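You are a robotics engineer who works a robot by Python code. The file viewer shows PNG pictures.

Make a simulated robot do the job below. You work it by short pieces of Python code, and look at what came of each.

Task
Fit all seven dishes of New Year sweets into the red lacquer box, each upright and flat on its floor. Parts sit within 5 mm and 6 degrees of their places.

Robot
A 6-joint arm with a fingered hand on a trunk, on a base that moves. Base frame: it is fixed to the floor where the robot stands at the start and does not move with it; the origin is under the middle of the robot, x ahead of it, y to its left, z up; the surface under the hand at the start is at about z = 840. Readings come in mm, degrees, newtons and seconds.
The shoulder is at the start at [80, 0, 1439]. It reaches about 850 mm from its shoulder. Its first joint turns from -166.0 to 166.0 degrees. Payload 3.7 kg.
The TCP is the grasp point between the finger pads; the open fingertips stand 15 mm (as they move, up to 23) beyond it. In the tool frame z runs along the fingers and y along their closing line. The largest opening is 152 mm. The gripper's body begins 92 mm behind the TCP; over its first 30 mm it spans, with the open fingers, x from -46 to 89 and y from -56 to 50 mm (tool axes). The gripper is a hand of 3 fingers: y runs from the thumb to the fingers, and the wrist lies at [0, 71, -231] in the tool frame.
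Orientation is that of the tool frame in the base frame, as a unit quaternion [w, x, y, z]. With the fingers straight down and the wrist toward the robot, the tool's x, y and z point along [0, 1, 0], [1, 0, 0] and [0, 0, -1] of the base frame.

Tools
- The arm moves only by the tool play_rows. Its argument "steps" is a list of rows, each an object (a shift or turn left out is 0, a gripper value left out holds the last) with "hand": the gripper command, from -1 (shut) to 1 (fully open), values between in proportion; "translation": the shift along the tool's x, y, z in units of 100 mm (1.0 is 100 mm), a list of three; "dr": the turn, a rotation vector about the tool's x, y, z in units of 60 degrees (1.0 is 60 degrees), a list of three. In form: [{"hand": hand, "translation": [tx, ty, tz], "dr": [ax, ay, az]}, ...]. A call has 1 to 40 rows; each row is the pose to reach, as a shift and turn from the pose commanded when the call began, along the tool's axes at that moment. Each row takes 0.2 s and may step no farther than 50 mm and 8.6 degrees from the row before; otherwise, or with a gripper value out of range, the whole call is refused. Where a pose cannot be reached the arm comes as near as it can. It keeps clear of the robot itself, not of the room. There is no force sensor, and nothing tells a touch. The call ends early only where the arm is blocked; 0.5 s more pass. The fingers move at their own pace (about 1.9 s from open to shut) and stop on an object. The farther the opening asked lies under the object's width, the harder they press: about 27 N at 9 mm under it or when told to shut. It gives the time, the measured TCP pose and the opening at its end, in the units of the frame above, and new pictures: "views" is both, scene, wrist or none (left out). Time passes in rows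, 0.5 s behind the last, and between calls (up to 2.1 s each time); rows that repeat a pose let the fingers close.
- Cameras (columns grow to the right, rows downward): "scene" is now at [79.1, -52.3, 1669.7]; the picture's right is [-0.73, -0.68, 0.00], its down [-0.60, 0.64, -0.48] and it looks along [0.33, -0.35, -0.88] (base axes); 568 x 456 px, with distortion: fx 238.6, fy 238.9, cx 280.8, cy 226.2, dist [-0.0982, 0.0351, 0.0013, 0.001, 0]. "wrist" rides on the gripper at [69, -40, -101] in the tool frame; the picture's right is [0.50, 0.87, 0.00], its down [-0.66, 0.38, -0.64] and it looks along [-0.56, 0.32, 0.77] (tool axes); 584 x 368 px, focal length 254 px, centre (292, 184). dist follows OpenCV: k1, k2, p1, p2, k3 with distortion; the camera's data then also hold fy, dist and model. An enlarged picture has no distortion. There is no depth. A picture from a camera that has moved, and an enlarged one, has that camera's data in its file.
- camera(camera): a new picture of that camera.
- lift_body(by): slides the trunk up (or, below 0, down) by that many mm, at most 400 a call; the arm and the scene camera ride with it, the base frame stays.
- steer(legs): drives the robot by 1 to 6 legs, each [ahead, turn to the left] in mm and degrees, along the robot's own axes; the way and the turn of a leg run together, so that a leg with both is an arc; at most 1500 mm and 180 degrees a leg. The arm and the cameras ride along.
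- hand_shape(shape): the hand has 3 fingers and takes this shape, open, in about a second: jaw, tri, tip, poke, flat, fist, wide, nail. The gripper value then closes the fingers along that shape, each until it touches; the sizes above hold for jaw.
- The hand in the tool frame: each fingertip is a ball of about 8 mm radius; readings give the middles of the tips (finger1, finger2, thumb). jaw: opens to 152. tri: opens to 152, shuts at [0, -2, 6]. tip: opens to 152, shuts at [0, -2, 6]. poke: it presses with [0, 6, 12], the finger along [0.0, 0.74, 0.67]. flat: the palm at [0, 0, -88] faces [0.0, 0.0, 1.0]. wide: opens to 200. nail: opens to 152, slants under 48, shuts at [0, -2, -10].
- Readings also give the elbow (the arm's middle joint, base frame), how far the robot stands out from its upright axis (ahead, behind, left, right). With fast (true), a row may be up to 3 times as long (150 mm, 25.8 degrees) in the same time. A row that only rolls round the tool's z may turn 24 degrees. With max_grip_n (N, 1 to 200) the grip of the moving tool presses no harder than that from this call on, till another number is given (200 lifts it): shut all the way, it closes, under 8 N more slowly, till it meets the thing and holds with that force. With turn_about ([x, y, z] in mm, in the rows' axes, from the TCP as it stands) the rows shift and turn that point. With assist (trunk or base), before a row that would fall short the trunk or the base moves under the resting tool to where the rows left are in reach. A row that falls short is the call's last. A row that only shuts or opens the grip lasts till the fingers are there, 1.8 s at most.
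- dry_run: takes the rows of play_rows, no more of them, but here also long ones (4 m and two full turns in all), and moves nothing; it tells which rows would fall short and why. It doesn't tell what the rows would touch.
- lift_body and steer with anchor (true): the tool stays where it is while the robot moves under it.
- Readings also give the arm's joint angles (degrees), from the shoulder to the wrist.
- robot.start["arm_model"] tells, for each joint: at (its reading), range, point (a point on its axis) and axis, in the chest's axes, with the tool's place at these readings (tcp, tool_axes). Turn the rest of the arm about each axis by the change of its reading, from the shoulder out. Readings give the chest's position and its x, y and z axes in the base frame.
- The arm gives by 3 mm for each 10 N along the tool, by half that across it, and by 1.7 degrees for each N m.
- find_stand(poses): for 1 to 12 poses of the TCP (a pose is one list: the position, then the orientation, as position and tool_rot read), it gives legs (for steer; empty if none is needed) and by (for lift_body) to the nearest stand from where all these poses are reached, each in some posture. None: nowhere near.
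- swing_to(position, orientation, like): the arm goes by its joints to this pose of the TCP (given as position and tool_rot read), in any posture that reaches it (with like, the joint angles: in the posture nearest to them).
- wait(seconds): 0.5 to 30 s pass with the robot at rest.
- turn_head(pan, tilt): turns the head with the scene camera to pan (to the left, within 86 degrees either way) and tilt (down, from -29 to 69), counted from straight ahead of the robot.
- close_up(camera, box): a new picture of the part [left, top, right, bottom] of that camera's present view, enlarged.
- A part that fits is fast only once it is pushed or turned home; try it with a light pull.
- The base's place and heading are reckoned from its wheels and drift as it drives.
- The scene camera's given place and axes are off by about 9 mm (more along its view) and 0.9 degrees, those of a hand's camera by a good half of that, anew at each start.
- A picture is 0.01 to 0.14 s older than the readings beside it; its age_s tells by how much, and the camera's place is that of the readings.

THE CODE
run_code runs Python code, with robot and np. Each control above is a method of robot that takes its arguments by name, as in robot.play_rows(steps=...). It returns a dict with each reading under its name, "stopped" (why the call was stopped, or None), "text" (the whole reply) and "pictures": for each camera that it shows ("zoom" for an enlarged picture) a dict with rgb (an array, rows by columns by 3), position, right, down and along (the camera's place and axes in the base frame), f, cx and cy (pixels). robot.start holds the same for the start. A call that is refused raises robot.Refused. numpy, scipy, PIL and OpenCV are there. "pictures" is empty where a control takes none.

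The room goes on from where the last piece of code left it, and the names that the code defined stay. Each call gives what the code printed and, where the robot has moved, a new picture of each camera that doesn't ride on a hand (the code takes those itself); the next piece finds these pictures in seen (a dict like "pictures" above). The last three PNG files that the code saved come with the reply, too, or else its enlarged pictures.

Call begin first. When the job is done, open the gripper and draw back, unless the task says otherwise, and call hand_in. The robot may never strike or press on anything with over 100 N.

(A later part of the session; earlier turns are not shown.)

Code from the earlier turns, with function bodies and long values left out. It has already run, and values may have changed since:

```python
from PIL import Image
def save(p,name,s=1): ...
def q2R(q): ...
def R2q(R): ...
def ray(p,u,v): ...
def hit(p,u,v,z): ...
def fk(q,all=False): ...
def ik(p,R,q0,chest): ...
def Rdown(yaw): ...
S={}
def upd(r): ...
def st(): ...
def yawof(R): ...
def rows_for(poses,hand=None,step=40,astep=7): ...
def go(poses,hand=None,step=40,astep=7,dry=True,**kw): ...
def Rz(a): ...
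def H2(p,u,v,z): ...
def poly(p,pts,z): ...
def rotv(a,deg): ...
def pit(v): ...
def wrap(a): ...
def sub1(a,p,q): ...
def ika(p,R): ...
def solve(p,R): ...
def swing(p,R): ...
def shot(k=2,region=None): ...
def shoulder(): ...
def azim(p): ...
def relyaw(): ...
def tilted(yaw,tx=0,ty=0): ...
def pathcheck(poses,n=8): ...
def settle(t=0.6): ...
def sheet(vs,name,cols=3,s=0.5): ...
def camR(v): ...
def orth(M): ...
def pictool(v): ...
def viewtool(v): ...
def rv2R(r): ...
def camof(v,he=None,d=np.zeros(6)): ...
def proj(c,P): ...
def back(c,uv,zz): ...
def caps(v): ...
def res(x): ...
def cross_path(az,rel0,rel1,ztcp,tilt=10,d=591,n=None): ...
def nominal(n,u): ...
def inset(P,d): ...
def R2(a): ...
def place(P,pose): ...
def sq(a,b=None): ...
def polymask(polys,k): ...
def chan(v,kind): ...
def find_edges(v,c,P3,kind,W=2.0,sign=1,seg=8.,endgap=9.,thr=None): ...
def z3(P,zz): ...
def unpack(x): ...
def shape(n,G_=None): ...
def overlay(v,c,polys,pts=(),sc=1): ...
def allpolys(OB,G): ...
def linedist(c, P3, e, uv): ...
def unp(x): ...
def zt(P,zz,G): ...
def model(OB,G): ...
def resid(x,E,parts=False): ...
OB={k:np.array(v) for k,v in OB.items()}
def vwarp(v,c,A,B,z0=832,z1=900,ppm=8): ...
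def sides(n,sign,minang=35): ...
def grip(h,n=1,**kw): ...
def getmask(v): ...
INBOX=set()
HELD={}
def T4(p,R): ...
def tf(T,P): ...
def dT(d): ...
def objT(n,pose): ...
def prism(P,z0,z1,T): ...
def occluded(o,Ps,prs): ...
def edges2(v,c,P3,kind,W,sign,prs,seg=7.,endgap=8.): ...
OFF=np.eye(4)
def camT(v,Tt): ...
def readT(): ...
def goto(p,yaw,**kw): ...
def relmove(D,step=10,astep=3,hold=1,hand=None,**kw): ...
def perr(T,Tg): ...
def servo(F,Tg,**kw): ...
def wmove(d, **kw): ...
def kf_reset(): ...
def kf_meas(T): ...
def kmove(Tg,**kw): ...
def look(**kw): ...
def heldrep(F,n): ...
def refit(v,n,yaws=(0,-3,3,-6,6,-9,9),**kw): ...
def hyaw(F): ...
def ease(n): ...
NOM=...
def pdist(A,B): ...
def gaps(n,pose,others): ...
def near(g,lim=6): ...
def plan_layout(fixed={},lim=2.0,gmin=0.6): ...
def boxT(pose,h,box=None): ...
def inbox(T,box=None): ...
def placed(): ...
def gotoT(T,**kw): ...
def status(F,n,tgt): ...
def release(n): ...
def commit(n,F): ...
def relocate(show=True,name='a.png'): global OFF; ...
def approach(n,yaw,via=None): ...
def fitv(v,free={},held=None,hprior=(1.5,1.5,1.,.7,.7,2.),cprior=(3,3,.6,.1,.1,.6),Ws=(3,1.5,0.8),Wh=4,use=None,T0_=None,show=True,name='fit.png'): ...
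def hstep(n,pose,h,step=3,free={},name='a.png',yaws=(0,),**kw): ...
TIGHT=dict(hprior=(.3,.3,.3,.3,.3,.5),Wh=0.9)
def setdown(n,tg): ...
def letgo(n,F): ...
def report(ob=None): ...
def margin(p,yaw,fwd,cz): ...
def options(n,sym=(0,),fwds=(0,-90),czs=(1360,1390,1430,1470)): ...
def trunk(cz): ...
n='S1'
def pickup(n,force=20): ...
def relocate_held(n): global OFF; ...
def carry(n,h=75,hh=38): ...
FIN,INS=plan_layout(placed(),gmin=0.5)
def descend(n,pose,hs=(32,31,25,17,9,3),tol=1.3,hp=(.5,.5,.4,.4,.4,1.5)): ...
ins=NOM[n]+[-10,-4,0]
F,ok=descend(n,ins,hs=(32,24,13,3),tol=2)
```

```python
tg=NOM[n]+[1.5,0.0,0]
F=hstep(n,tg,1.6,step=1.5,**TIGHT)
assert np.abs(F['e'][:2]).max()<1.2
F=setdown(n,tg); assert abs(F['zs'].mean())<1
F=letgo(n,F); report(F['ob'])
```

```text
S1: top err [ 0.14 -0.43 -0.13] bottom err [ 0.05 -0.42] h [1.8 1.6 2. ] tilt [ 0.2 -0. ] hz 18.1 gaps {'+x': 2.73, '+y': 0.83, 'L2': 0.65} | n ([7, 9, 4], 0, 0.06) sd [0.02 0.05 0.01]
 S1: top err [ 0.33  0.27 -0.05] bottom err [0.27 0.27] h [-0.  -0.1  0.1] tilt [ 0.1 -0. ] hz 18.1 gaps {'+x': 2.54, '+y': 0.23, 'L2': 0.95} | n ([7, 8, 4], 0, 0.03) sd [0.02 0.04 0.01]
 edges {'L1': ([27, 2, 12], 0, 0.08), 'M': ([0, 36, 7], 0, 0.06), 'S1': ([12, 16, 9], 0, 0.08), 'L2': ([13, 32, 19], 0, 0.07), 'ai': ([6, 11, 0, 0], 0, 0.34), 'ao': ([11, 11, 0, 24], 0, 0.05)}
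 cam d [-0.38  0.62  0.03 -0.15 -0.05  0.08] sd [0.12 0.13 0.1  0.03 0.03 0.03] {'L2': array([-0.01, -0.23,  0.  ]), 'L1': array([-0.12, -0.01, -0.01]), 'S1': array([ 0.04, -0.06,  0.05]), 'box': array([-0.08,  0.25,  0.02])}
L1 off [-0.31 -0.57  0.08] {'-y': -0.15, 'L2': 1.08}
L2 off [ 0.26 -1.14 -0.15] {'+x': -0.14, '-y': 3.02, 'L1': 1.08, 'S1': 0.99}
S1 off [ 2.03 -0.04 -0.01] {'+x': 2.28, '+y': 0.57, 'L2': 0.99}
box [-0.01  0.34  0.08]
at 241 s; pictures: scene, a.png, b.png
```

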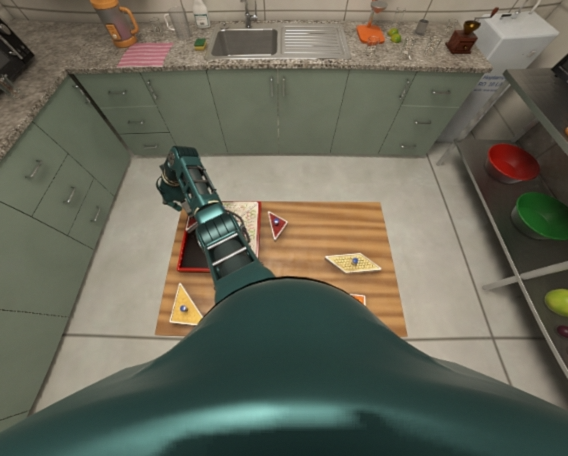

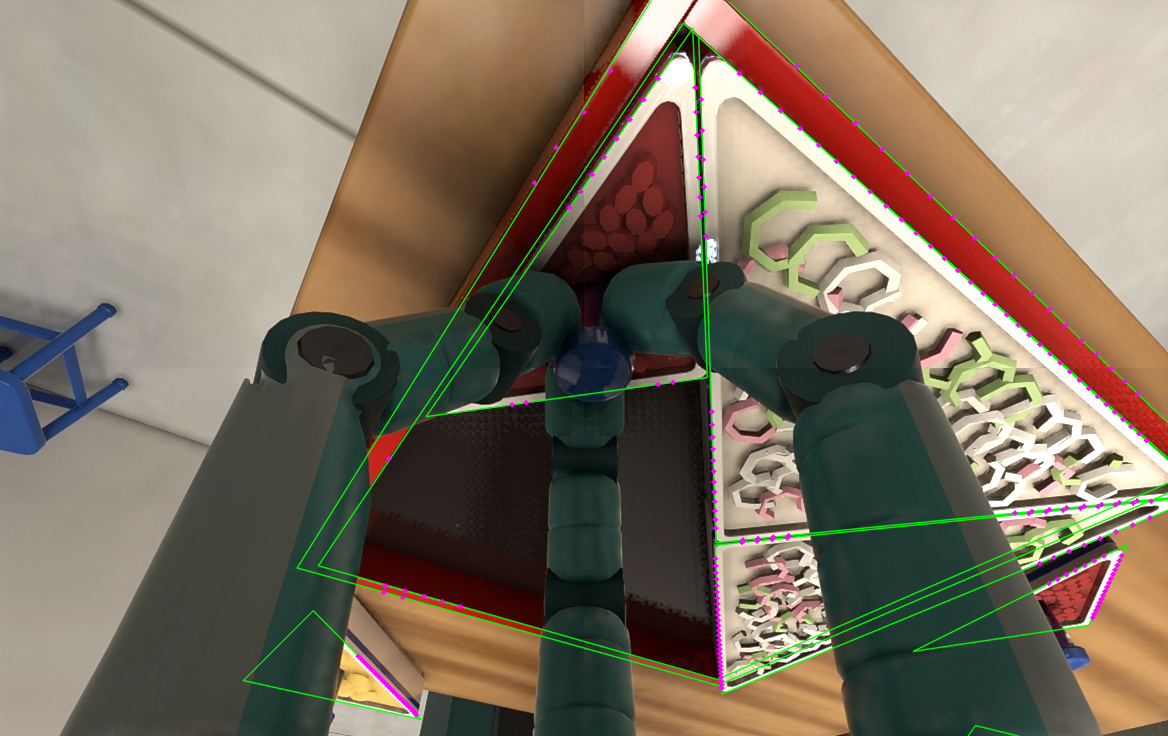

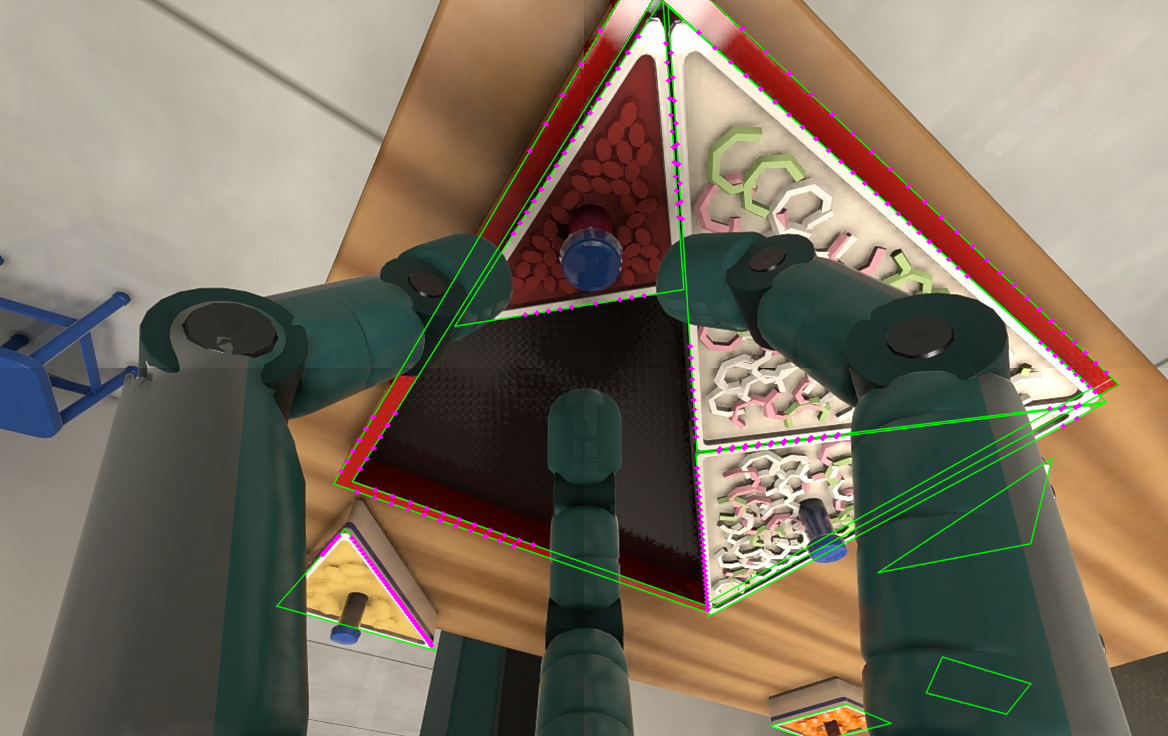

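```python
def absorb(F,n):
    for m in list(INBOX)+['box']: OB[m]=F['ob'][m] if m==n else (OB[m]+F['ob'][m])/2
absorb(F,n)
goto([690,-120,975],-100,step=15); goto([620,-300,975],-130,step=25)
upd(robot.steer(legs=[[-90,0]])); trunk(1468); st()
goto([520,-480,990],-135,step=25); settle(); F=relocate(name='b.png')
n='P'; F=approach(n,-134); st()
```

```text
t 248.1 p [ 530.  -289.  1051.1] yaw -130.0 z [-0.  0. -1.] w 41.4 q [-10.8  20.4   0.  105.   28.6 -95.3 142.8] chest [  21.4 -345.9 1467.2] base [25.5, -344.4, -8.8] stopped None
 edges {'L1': ([11, 18, 0], 0, 0.05), 'M': ([0, 0, 11], 0, 0.02), 'S2': ([0, 9, 10], 0, 0.04), 'P': ([16, 21, 0, 11], 0, 0.08), 'Q': ([16, 0, 0, 4], 0, 0.03), 'ai': ([0, 6, 0, 0], 0, 0.05), 'ao': ([0, 6, 10, 0], 0, 0.16)}
 cam d [-0.63 -0.74 -0.05 -0.03 -0.01  0.02] sd [0.07 0.06 0.05 0.01 0.03 0.01] {}
 OFF [-1.33 -0.79  0.  ] 0.17437953232709447
{'P': ([8, 24, 6, 9], 0, 0.08), 'Q': ([16, 4, 15, 7], 0, 0.05)} [ 0.65  0.01 -0.1  -0.2   0.12  0.06]
905 [-0.38  0.08 -0.13 -0.07  0.03  0.25]
893 [ 0.44 -0.27 -0.    0.02  0.06  0.21]
887.7 [ 0.36 -0.11 -0.25  0.06  0.09 -0.22]
{'P': ([1, 24, 2, 9], 1, 0.1), 'Q': ([16, 0, 12, 8], 0, 0.07)}
t 257.7 p [ 425.9 -652.8  887.3] yaw -134.5 z [ 0.  0. -1.] w 41.4 q [ 42.7  26.7   0.   57.9  39.7 -90.3  81.3] chest [  20.2 -347.  1466.6] base [25.5, -344.4, -8.8] stopped None
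at 258 s; pictures: scene, b.png, fit.png
```

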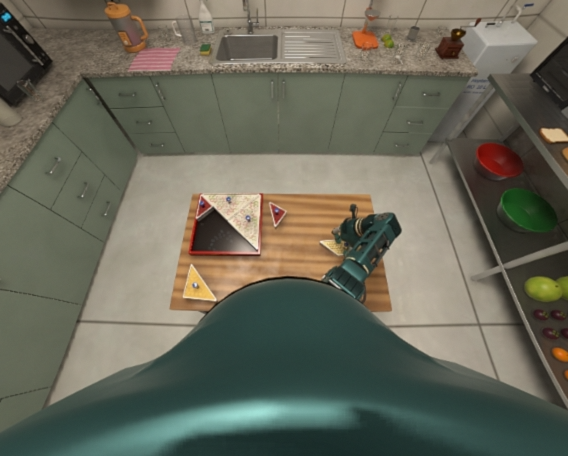

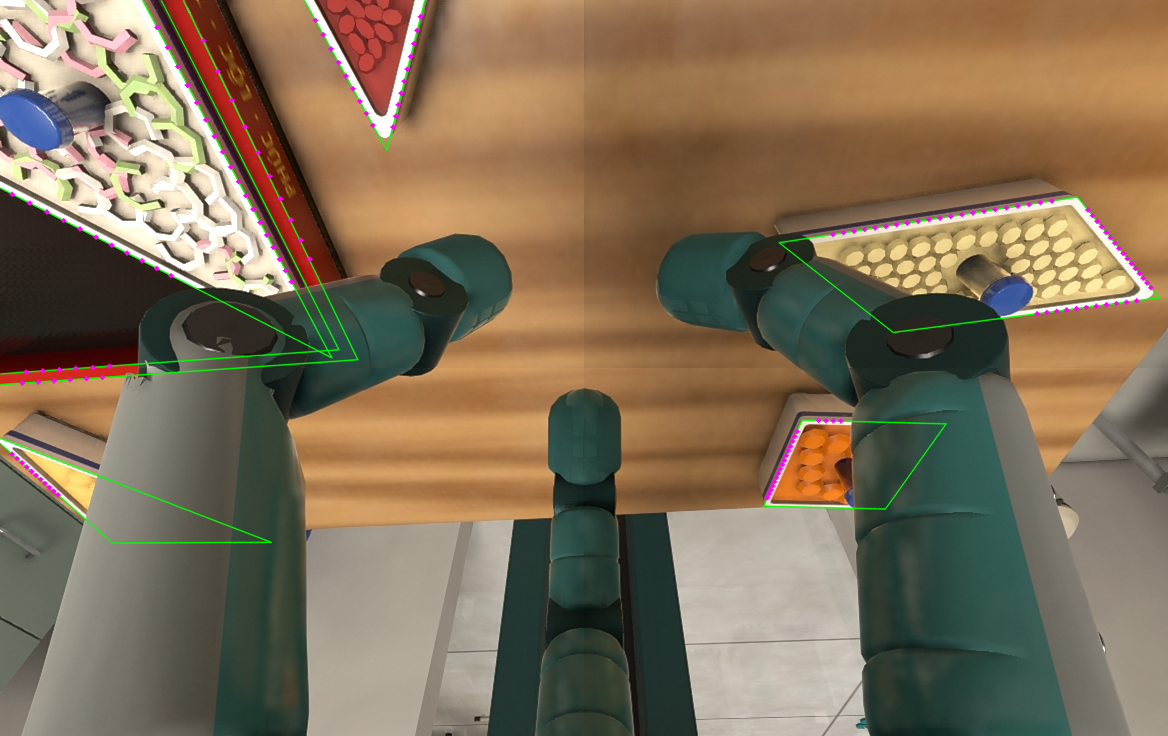

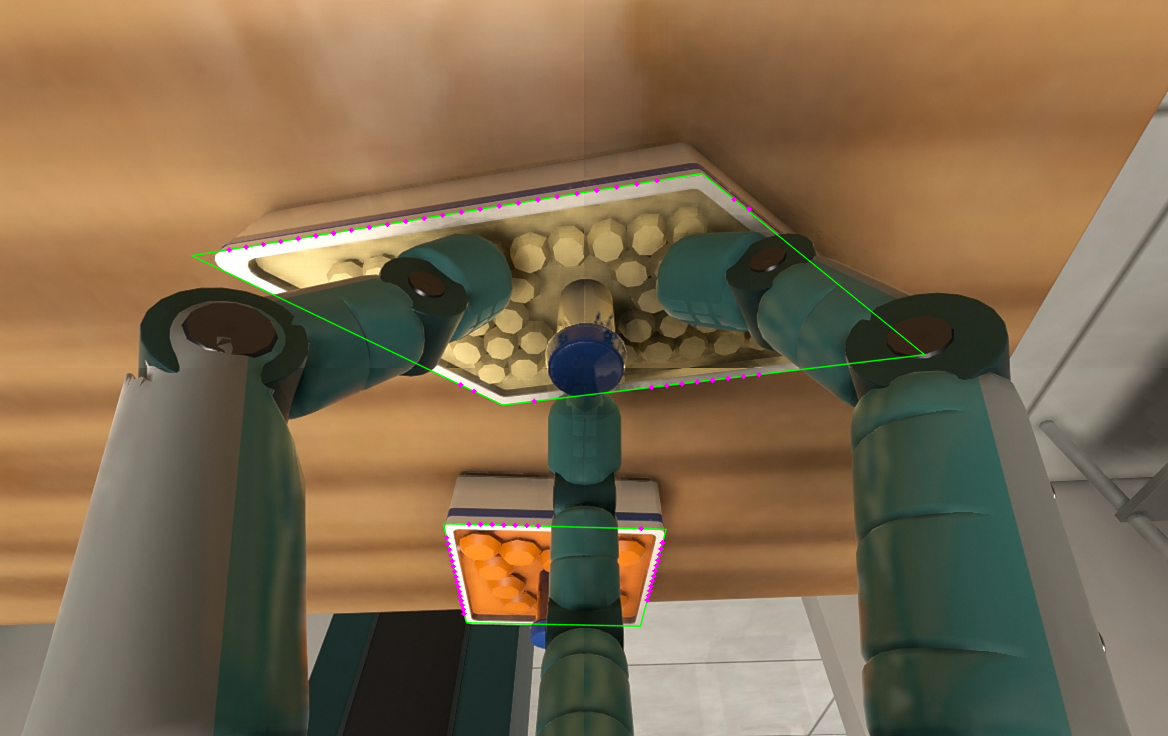

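```python
F=pickup(n)
FIN,INS=plan_layout(placed(),gmin=0.5)
Tg=boxT(INS[n],0)@np.linalg.inv(HELD[n]); print(solve(Tg[:3,3],Tg[:3,:3]))
```

```text
10.4 [[10.2, 5.9, 6.7], [-12.3, 6.8, 6.0], [-0.1, -11.9, 5.5]]
 dish P pos [ 425.47 -651.13  868.26] yaw 85.38 tilt(deg) x,y [ 0.03 -0.01] in tool [-1.12  0.37 18.71] [-0.01 -0.07] w 10.4
 dish P pos [ 425.45 -651.54  881.47] yaw 85.31 tilt(deg) x,y [-0.3  -1.12] in tool [-1.18  0.07 18.23] [0.6  0.95] w 10.1
([9, 24, 2, 2], 1, 0.04) [0.08 0.12 0.22 0.19 0.25 0.1 ]
P final [-0.14 -2.    0.  ] insert [2.86 5.26 0.  ] clear 3.50 {'-x': 0.5, '-y': 2.64, 'L1': 0.5, 'M': 2.78, 'S2': 1.36}
M final [-0.13  0.13  0.  ] insert [ 0.81 -0.81  0.  ] clear 1.45 {'-x': 0.5, '+y': 0.5, 'P': 2.78, 'Q': 1.3}
Q final [0.97 0.99 0.  ] insert [ 0.25 -0.22  0.  ] clear 1.66 {'+y': 0.79, 'L2': 2.01, 'S1': 1.4, 'M': 1.3, 'S2': 2.76}
S2 final [ 0.01 -0.    0.  ] insert [0.47 0.86 0.  ] clear 1.82 {'L2': 3.85, 'L1': 1.54, 'P': 1.36, 'Q': 2.76}
(array([-22.56,  12.83,   0.  ,  81.47,  18.78, -59.62, 148.39]), np.float64(23.60720636124472))
at 262 s; pictures: scene, a.png, b.png
```

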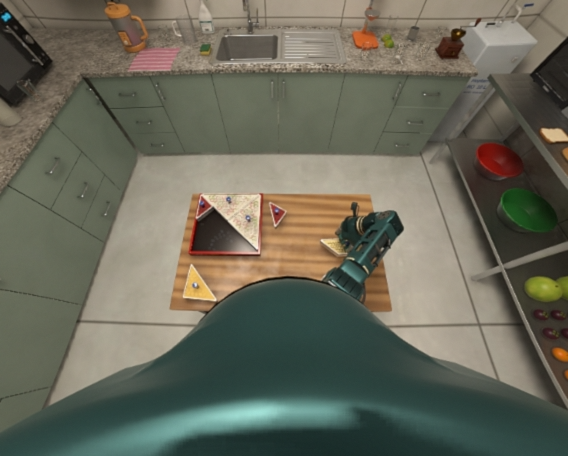

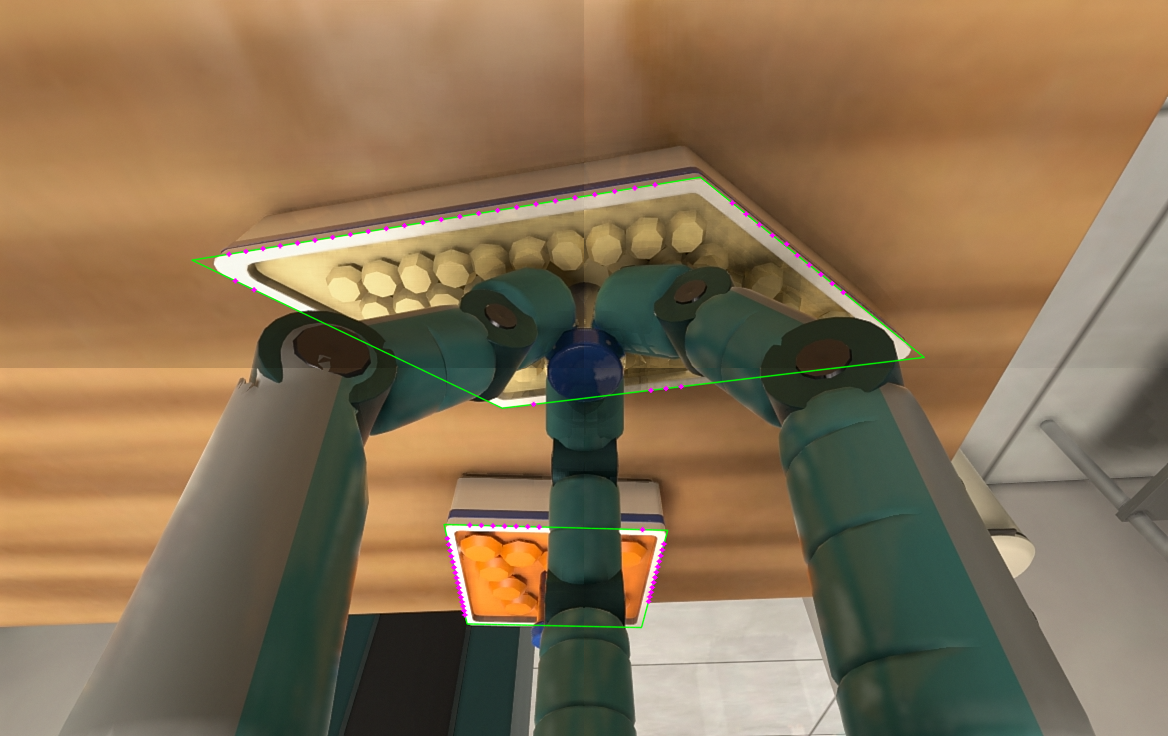

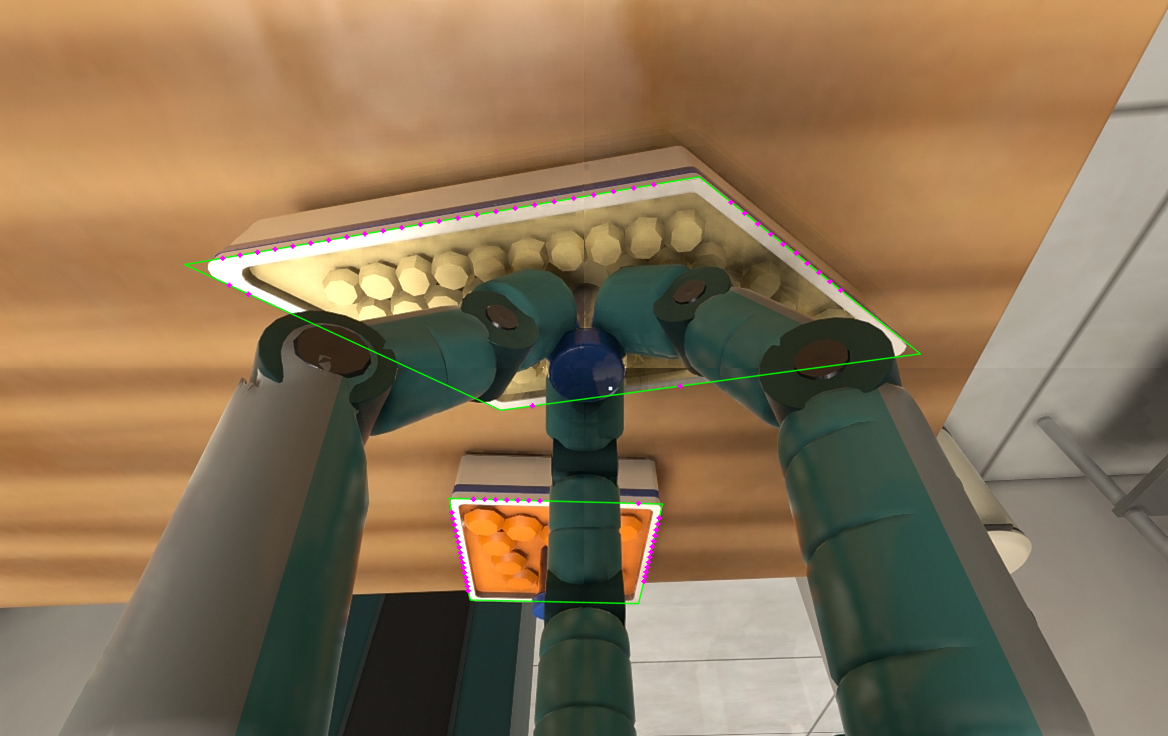

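```python
INS[n]=NOM[n]+[4.5,10,0]
print(near(gaps(n,INS[n],placed()),9))
F=carry(n)
```

```text
{'-x': 5.14, 'L1': 5.69}
{'L1': ([21, 12, 0], 0, 0.03), 'M': ([0, 22, 10], 0, 0.03), 'ai': ([5, 0, 0, 0], 3, 0.48), 'ao': ([8, 0, 0, 0], 0, 0.12), 'P': ([7, 24, 2, 3], 3, 0.08)} [ 0.05  0.33  0.01 -0.06 -0.13  0.04 -0.04 -0.07  0.04  0.28 -0.34 -0.1 ]
 P: top err [-0.56  0.75  0.11] bottom err [-0.62  0.82] h [38.1 38.1 38.4 38.4] tilt [ 0.1 -0.1] hz 18.2 gaps {'-x': 4.46} | n ([7, 24, 2, 3], 3, 0.08) sd [0.17 0.17 0.02]
t 270.6 p [ 516.4 -221.9  933. ] yaw -139.2 z [-0.01 -0.02 -1.  ] w 10.4 q [-23.1  13.3   0.   89.   17.1 -67.1 151.7] chest [  20.4 -346.5 1466.6] base [25.5, -344.4, -8.8] stopped None
at 271 s; pictures: scene, a.png
```

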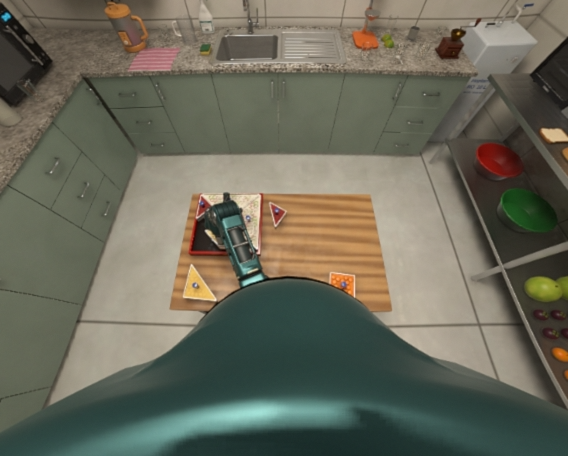

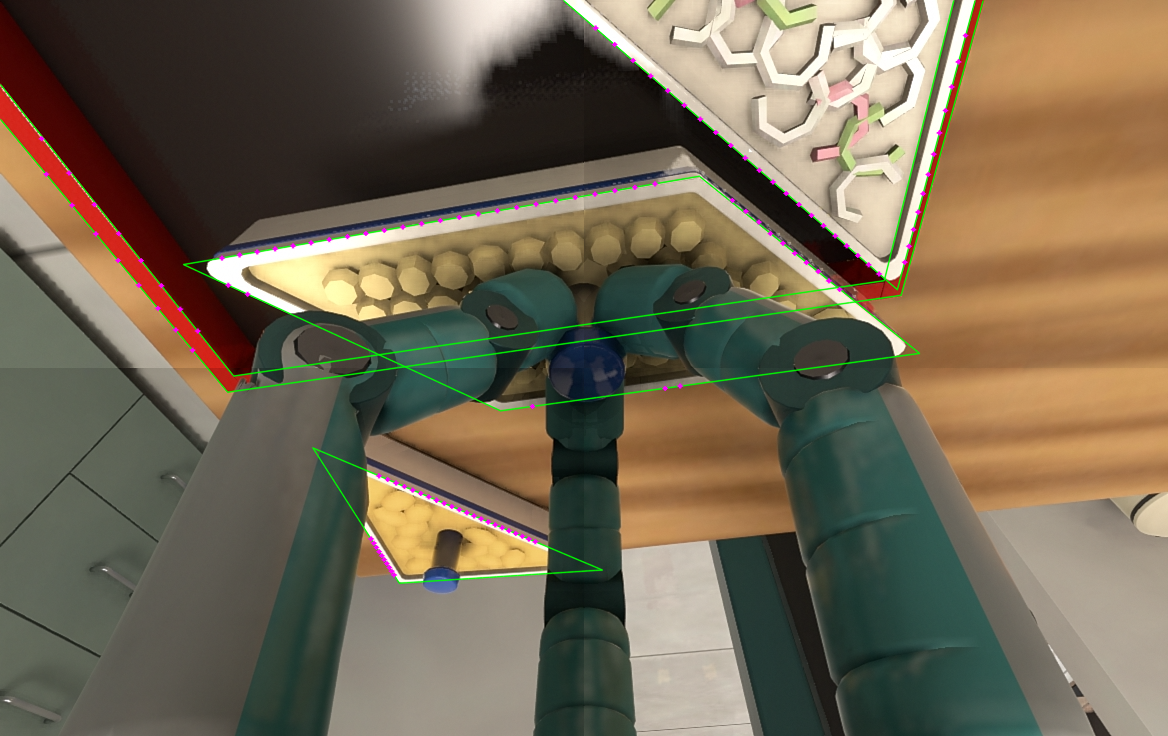

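```python
F,ok=descend(n,INS[n],hs=(31,22,12,3),tol=2)
if ok: F=hstep(n,NOM[n]+[1.0,1.0,0],2.2,step=2,**TIGHT); print(F['info'])
```

```text
P: top err [-0.88 -0.72  0.07] bottom err [-0.97 -0.57] h [29.9 30.1 30.8 30.6] tilt [ 0.1 -0.3] hz 18.3 gaps {'-x': 4.13, 'L1': 5.97} | n ([9, 24, 2, 2], 1, 0.05) sd [0.18 0.17 0.02]
 P: top err [-0.59  0.45 -0.01] bottom err [-0.76  0.69] h [21.6 21.8 22.9 22.7] tilt [ 0.3 -0.5] hz 18.4 gaps {'-x': 4.36} | n ([9, 24, 2, 1], 1, 0.05) sd [0.18 0.16 0.02]
 P: top err [ 0.37 -0.5  -0.  ] bottom err [ 0.36 -0.51] h [12.2 12.1 12.1 12.1] tilt [0. 0.] hz 18.4 gaps {'-x': 5.49, 'L1': 5.07} | n ([10, 24, 2, 3], 0, 0.04) sd [0.18 0.15 0.02]
 P: top err [0.95 0.09 0.  ] bottom err [0.93 0.09] h [3.4 3.4 3.4 3.4] tilt [ 0. -0.] hz 18.4 gaps {'L1': 5.09} | n ([10, 24, 2, 2], 0, 0.04) sd [0.16 0.13 0.02]
 P: top err [-0.44  0.33 -0.01] bottom err [-0.48  0.4 ] h [2.3 2.4 2.7 2.6] tilt [ 0.  -0.2] hz 18.3 gaps {'-x': 1.14, 'L1': 2.43} | n ([10, 24, 2, 1], 0, 0.03) sd [0.22 0.16 0.03]
{'L1': ([17, 12, 0], 0, 0.03), 'M': ([0, 21, 0], 0, 0.02), 'ai': ([4, 0, 0, 0], 0, 0.11), 'ao': ([4, 0, 0, 0], 0, 0.11), 'P': ([10, 24, 2, 1], 0, 0.03)}
at 278 s; pictures: scene, a.png
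```

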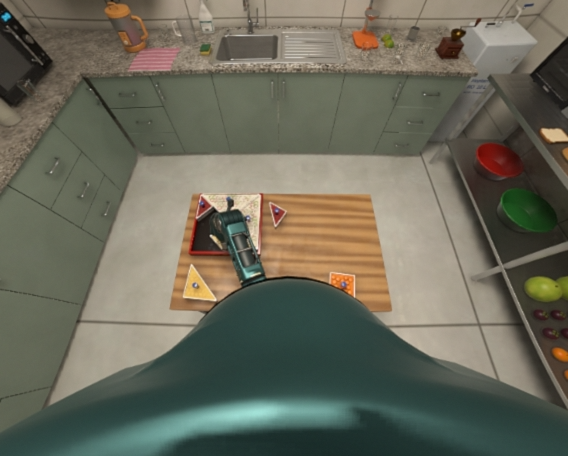

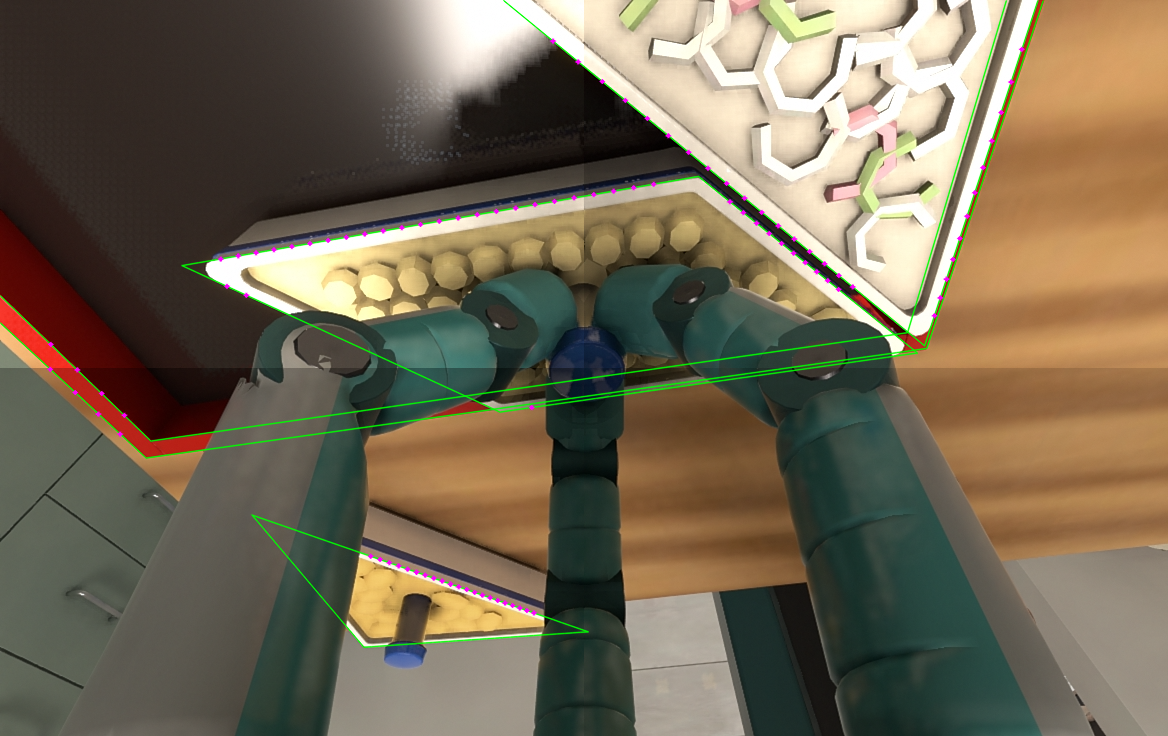

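```python
tg=NOM[n]+[-0.2,-2.1,0]
F=hstep(n,tg,1.6,step=1.5,**TIGHT)
assert np.abs(F['e'][:2]).max()<1.2
F=setdown(n,tg); assert abs(F['zs'].mean())<1
F=letgo(n,F); report(F['ob'])
```

```text
P: top err [-0.45 -0.52 -0.03] bottom err [-0.5  -0.44] h [1.1 1.2 1.6 1.5] tilt [ 0.1 -0.2] hz 18.3 gaps {'-x': -0.11, '-y': 2.11, 'L1': 0.52} | n ([10, 24, 2, 1], 0, 0.02) sd [0.23 0.16 0.06]
 P: top err [ 0.01 -0.07 -0.11] bottom err [ 0.17 -0.08] h [0.2 0.6 0.5 0.1] tilt [-0.3  0.1] hz 18.2 gaps {'-x': 0.44, '-y': 2.51, 'L1': 0.29} | n ([10, 24, 2, 1], 0, 0.03) sd [0.23 0.16 0.04]
 edges {'L1': ([15, 12, 0], 0, 0.03), 'M': ([0, 30, 18], 0, 0.02), 'P': ([10, 24, 7, 11], 0, 0.11), 'ai': ([2, 0, 0, 0], 3, 1.27), 'ao': ([5, 1, 8, 0], 0, 0.15)}
 cam d [0.13 0.08 0.04 0.   0.05 0.09] sd [0.17 0.22 0.08 0.06 0.04 0.03] {'P': array([-0.27, -0.07,  0.09]), 'L2': array([0., 0., 0.]), 'L1': array([0.14, 0.05, 0.05]), 'S1': array([-0.,  0.,  0.]), 'box': array([-0.17, -0.11,  0.01])}
L1 off [-0.04 -0.22  0.13] {'-y': 0.09, 'P': 0.59, 'L2': 0.85}
L2 off [ 0.34 -0.77 -0.15] {'+x': -0.22, '-y': 3.39, 'L1': 0.85, 'S1': 0.9}
S1 off [ 2.13  0.21 -0.02] {'+x': 2.18, '+y': 0.32, 'L2': 0.9}
P off [-0.3  -2.12 -0.03] {'-x': 0.28, '-y': 2.53, 'L1': 0.59}
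box [-0.14  0.1   0.08]
at 286 s; pictures: scene, a.png, b.png
```

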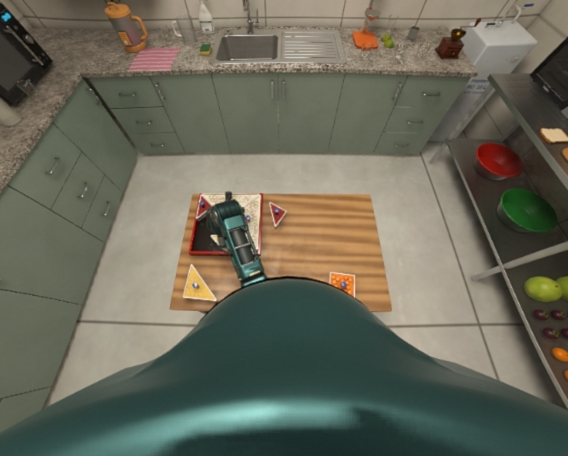

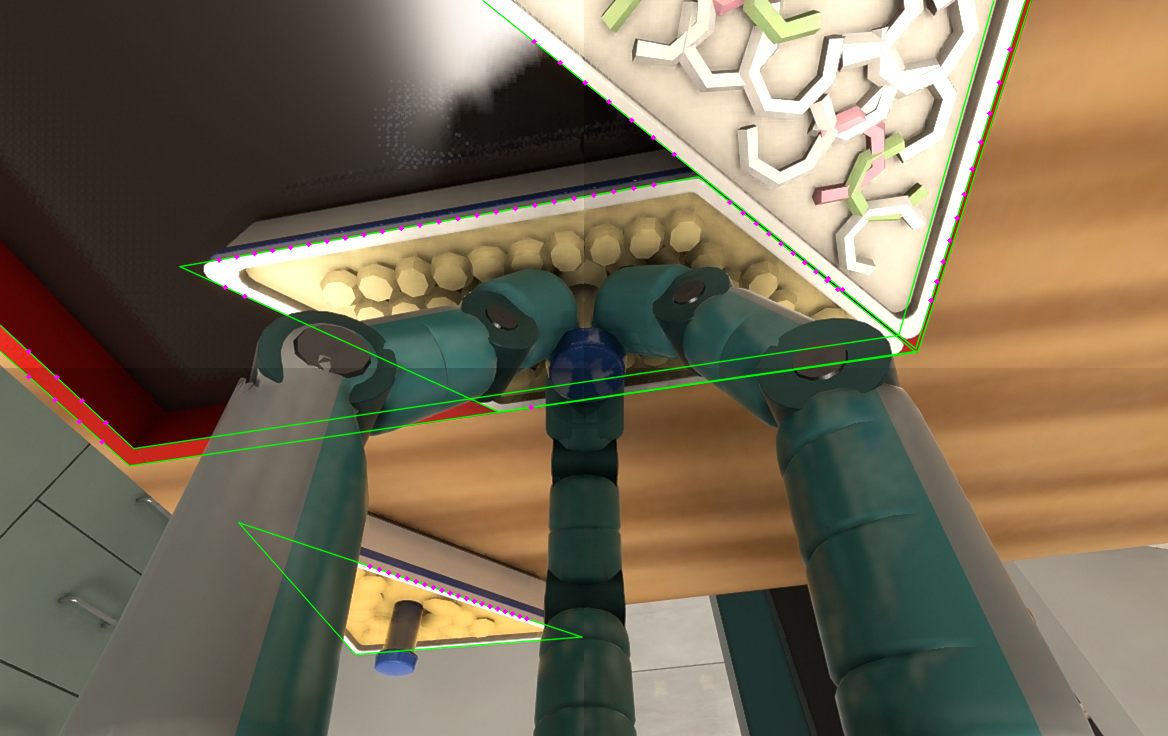

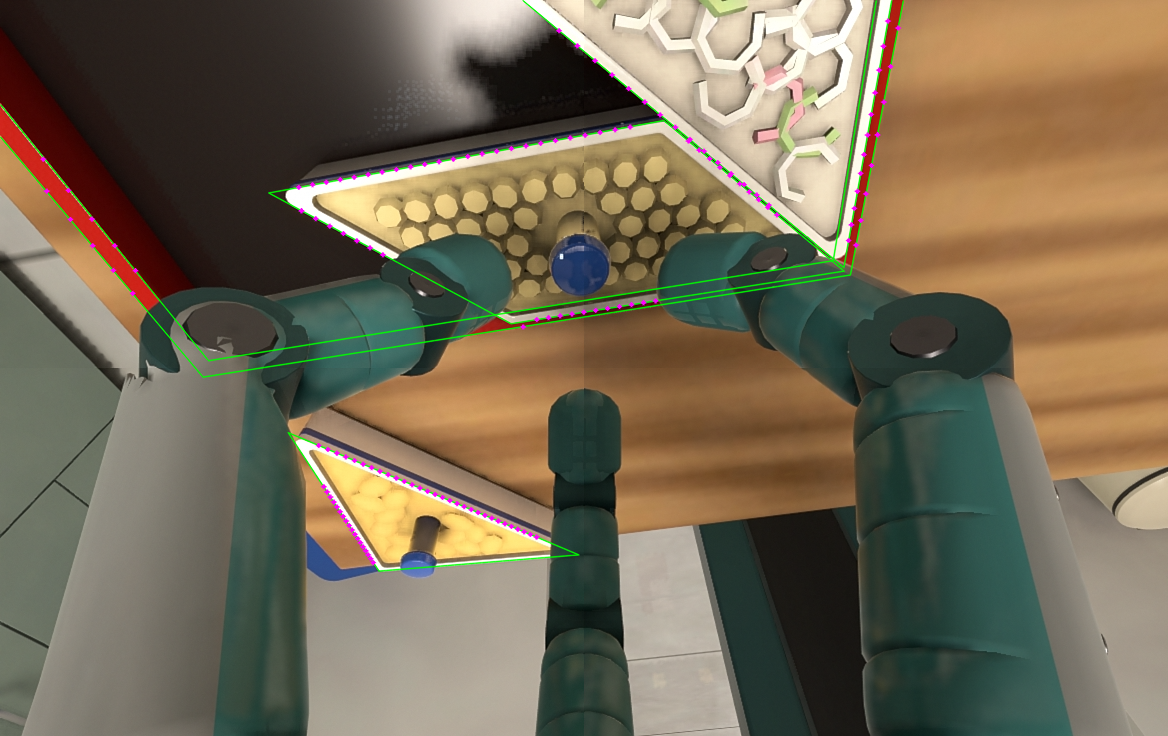

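```python
absorb(F,n)
def overview(p,yaw,name='b.png'):
    goto(p,yaw,step=20); settle()
    F=fitv(shot(2),free={m:(.25,.25,.12) for m in list(INBOX)+['box']},name=name,Ws=(2.5,1.2,0.8)); report(F['ob']); absorb(F,None); return F
goto([512,-232,970],-135,step=15)
F=overview([600,-150,975],-110)
n='M'; F=approach(n,-98); st()
```

```text
edges {'L1': ([10, 13, 20], 0, 0.02), 'M': ([0, 36, 25], 0, 0.05), 'S1': ([0, 1, 3], 0, 0.16), 'S2': ([0, 13, 9], 0, 0.22), 'P': ([14, 13, 12, 17], 0, 0.06), 'L2': ([19, 0, 9], 0, 0.02), 'ai': ([7, 5, 0, 0], 0, 0.09), 'ao': ([9, 5, 0, 0], 0, 0.06)}
 cam d [ 0.38  1.42  0.49  0.   -0.15 -0.02] sd [0.13 0.14 0.12 0.03 0.03 0.02] {'P': array([ 0.34,  0.25, -0.01]), 'L2': array([ 0.34, -0.09, -0.05]), 'L1': array([ 0.28, -0.17, -0.03]), 'S1': array([ 0.35, -0.11,  0.  ]), 'box': array([-0.01,  0.04, -0.01])}
L1 off [ 0.17 -0.49  0.1 ] {'-y': -0.12, 'P': 0.86, 'L2': 1.01}
L2 off [ 0.63 -0.88 -0.19] {'+x': -0.59, '-y': 3.25, 'L1': 1.01, 'S1': 0.91}
S1 off [2.39 0.07 0.01] {'+x': 1.93, '+y': 0.46, 'L2': 0.91}
P off [-0.07 -1.95 -0.02] {'-x': 0.54, '-y': 2.69, 'L1': 0.86}
box [-0.06  0.2   0.06]
{'M': ([14, 23, 15], 0, 0.06), 'Q': ([0, 5, 0, 0], 0, 0.01), 'ao': ([0, 0, 0, 0], 1, 2.78)} [ 1.66  0.15  0.51  0.03  0.04 -0.07]
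905 [ 1.14 -0.08 -0.48  0.21 -0.08 -0.13]
893 [ 0.52 -0.01 -0.8  -0.38 -0.02 -0.14]
887.7 [-0.35  0.54 -0.7   0.16 -0.11 -0.15]
{'M': ([11, 24, 10], 0, 0.06)}
t 296.4 p [362.3 -88.2 886.4] yaw -98.3 z [ 0.  0. -1.] w 41.7 q [-46.8   3.8   0.   91.2  28.9 -66.5 131.7] chest [  20.2 -346.2 1466. ] base [25.5, -344.4, -8.8] stopped None
at 296 s; pictures: scene, b.png, fit.png
```

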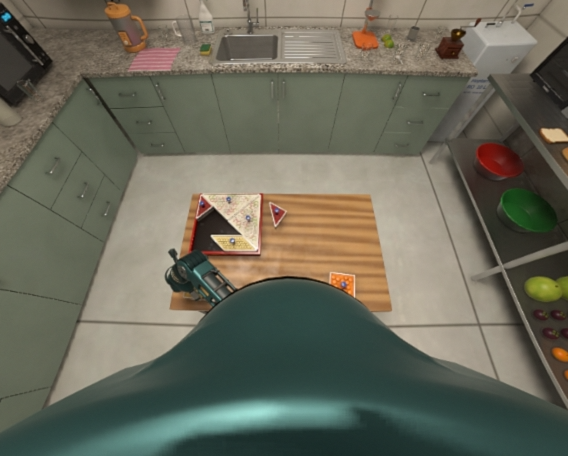

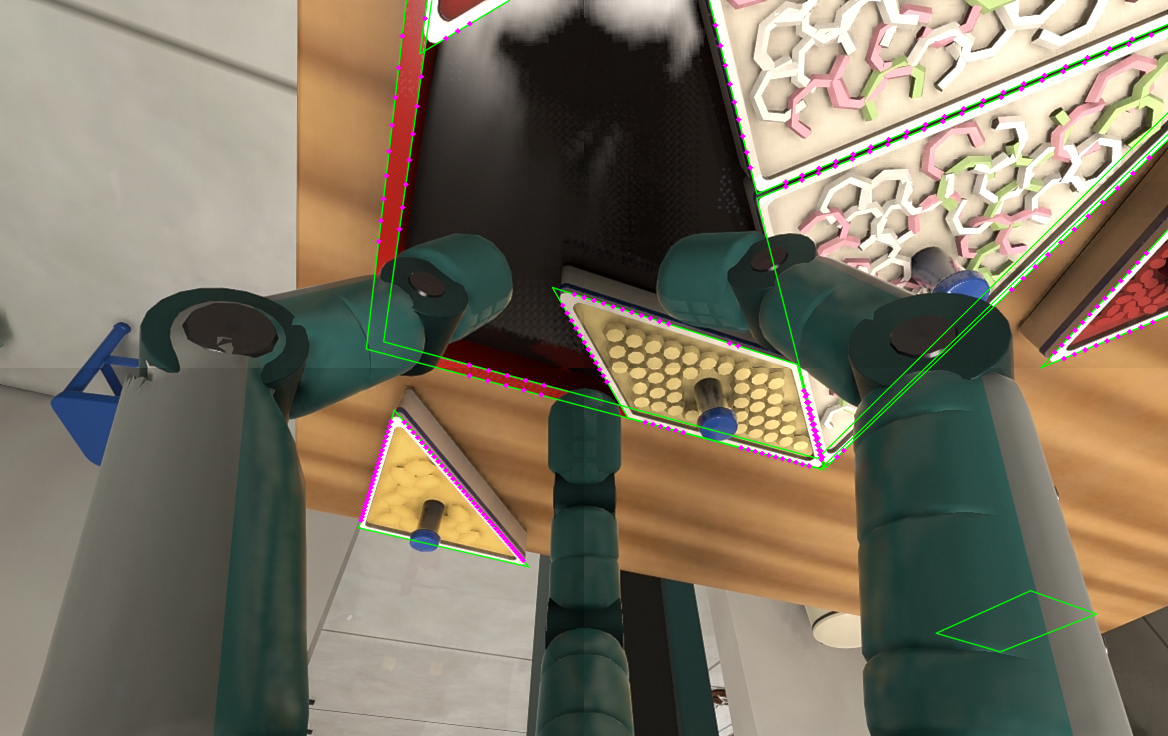

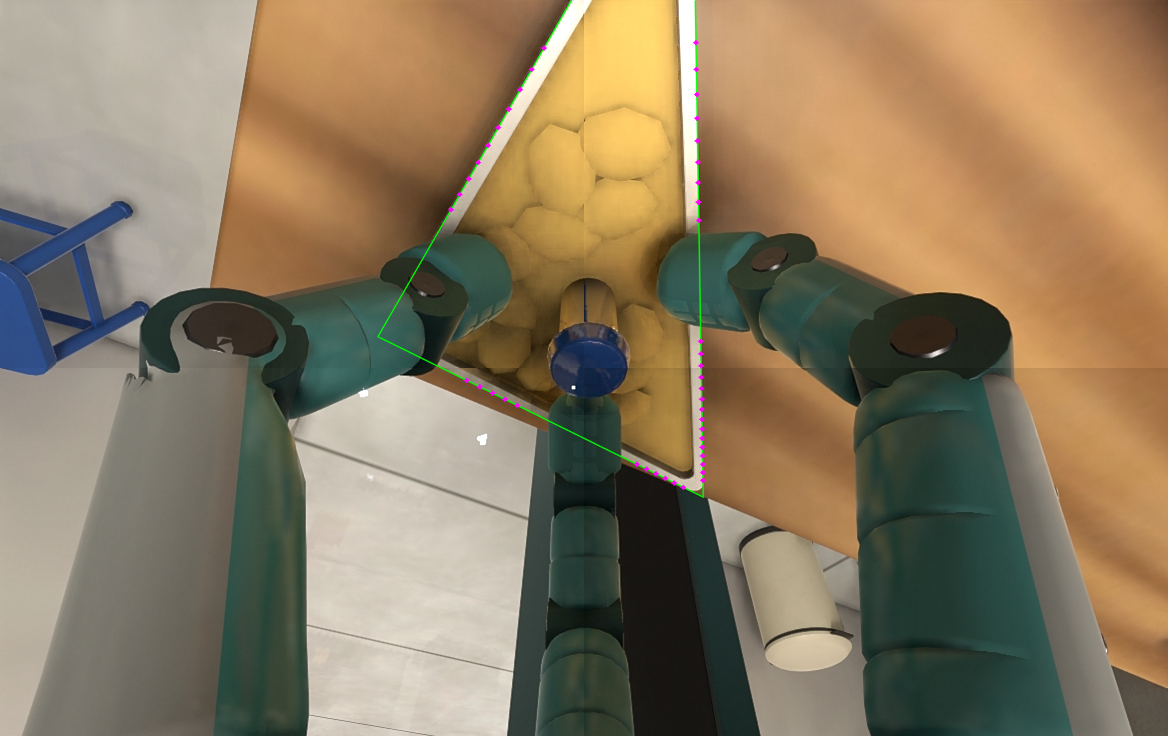

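```python
F=pickup(n)
assert S['w']>8 and sum(F['info'][n][0])>20
FIN,INS=plan_layout(placed(),gmin=0.4)
F=carry(n)
```

```text
10.7 [[12.2, 7.2, 5.5], [-9.9, 6.2, 5.8], [0.4, -12.7, 5.2]]
 dish M pos [362.22 -88.06 867.78] yaw 121.67 tilt(deg) x,y [0.   0.01] in tool [ 0.87  0.49 18.26] [ 0.01 -0.14] w 10.7
 dish M pos [363.63 -88.56 880.87] yaw 121.88 tilt(deg) x,y [-0.26  0.02] in tool [ 0.96  0.59 18.  ] [-0.27 -0.11] w 10.3
([6, 20, 15], 0, 0.05) [0.08 0.1  0.35 0.35 0.71 0.05]
M final [-0.23  0.23  0.  ] insert [ 0.81 -0.81  0.  ] clear 1.45 {'-x': 0.4, '+y': 0.4, 'P': 2.92, 'Q': 1.46}
Q final [0.99 0.99 0.  ] insert [ 0.24 -0.23  0.  ] clear 1.79 {'+y': 0.8, 'L2': 2.13, 'S1': 1.6, 'M': 1.46, 'S2': 2.78}
S2 final [-0. -0.  0.] insert [0.5  0.74 0.  ] clear 1.90 {'P': 1.4, 'L1': 1.73, 'Q': 2.78}
{'L1': ([8, 10, 6], 0, 0.12), 'S2': ([0, 1, 1], 0, 0.32), 'P': ([0, 0, 0, 9], 0, 0.03), 'L2': ([6, 0, 5], 0, 0.21), 'ai': ([2, 0, 0, 0], 0, 0.22), 'ao': ([6, 0, 0, 0], 0, 0.04), 'M': ([8, 19, 15], 0, 0.06)} [ 1.04  0.32  0.69  0.03 -0.04 -0.02 -0.03 -0.19 -0.13  0.02  0.26  0.1 ]
 M: top err [0.1  0.59 0.24] bottom err [0.27 0.6 ] h [37.4 37.3 38.2] tilt [-0.3  0. ] hz 18.1 gaps {'-x': 1.54, '+y': 0.51, 'P': 1.32} | n ([8, 19, 15], 0, 0.06) sd [0.19 0.05 0.06]
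t 306.4 p [ 538.6 -114.2  930.4] yaw -94.5 z [-0.    0.01 -1.  ] w 10.3 q [-30.   30.8   0.   60.5  37.1 -74.6 111.2] chest [  20.5 -346.1 1466. ] base [25.5, -344.4, -8.8] stopped None
at 306 s; pictures: scene, b.png, a.png
```

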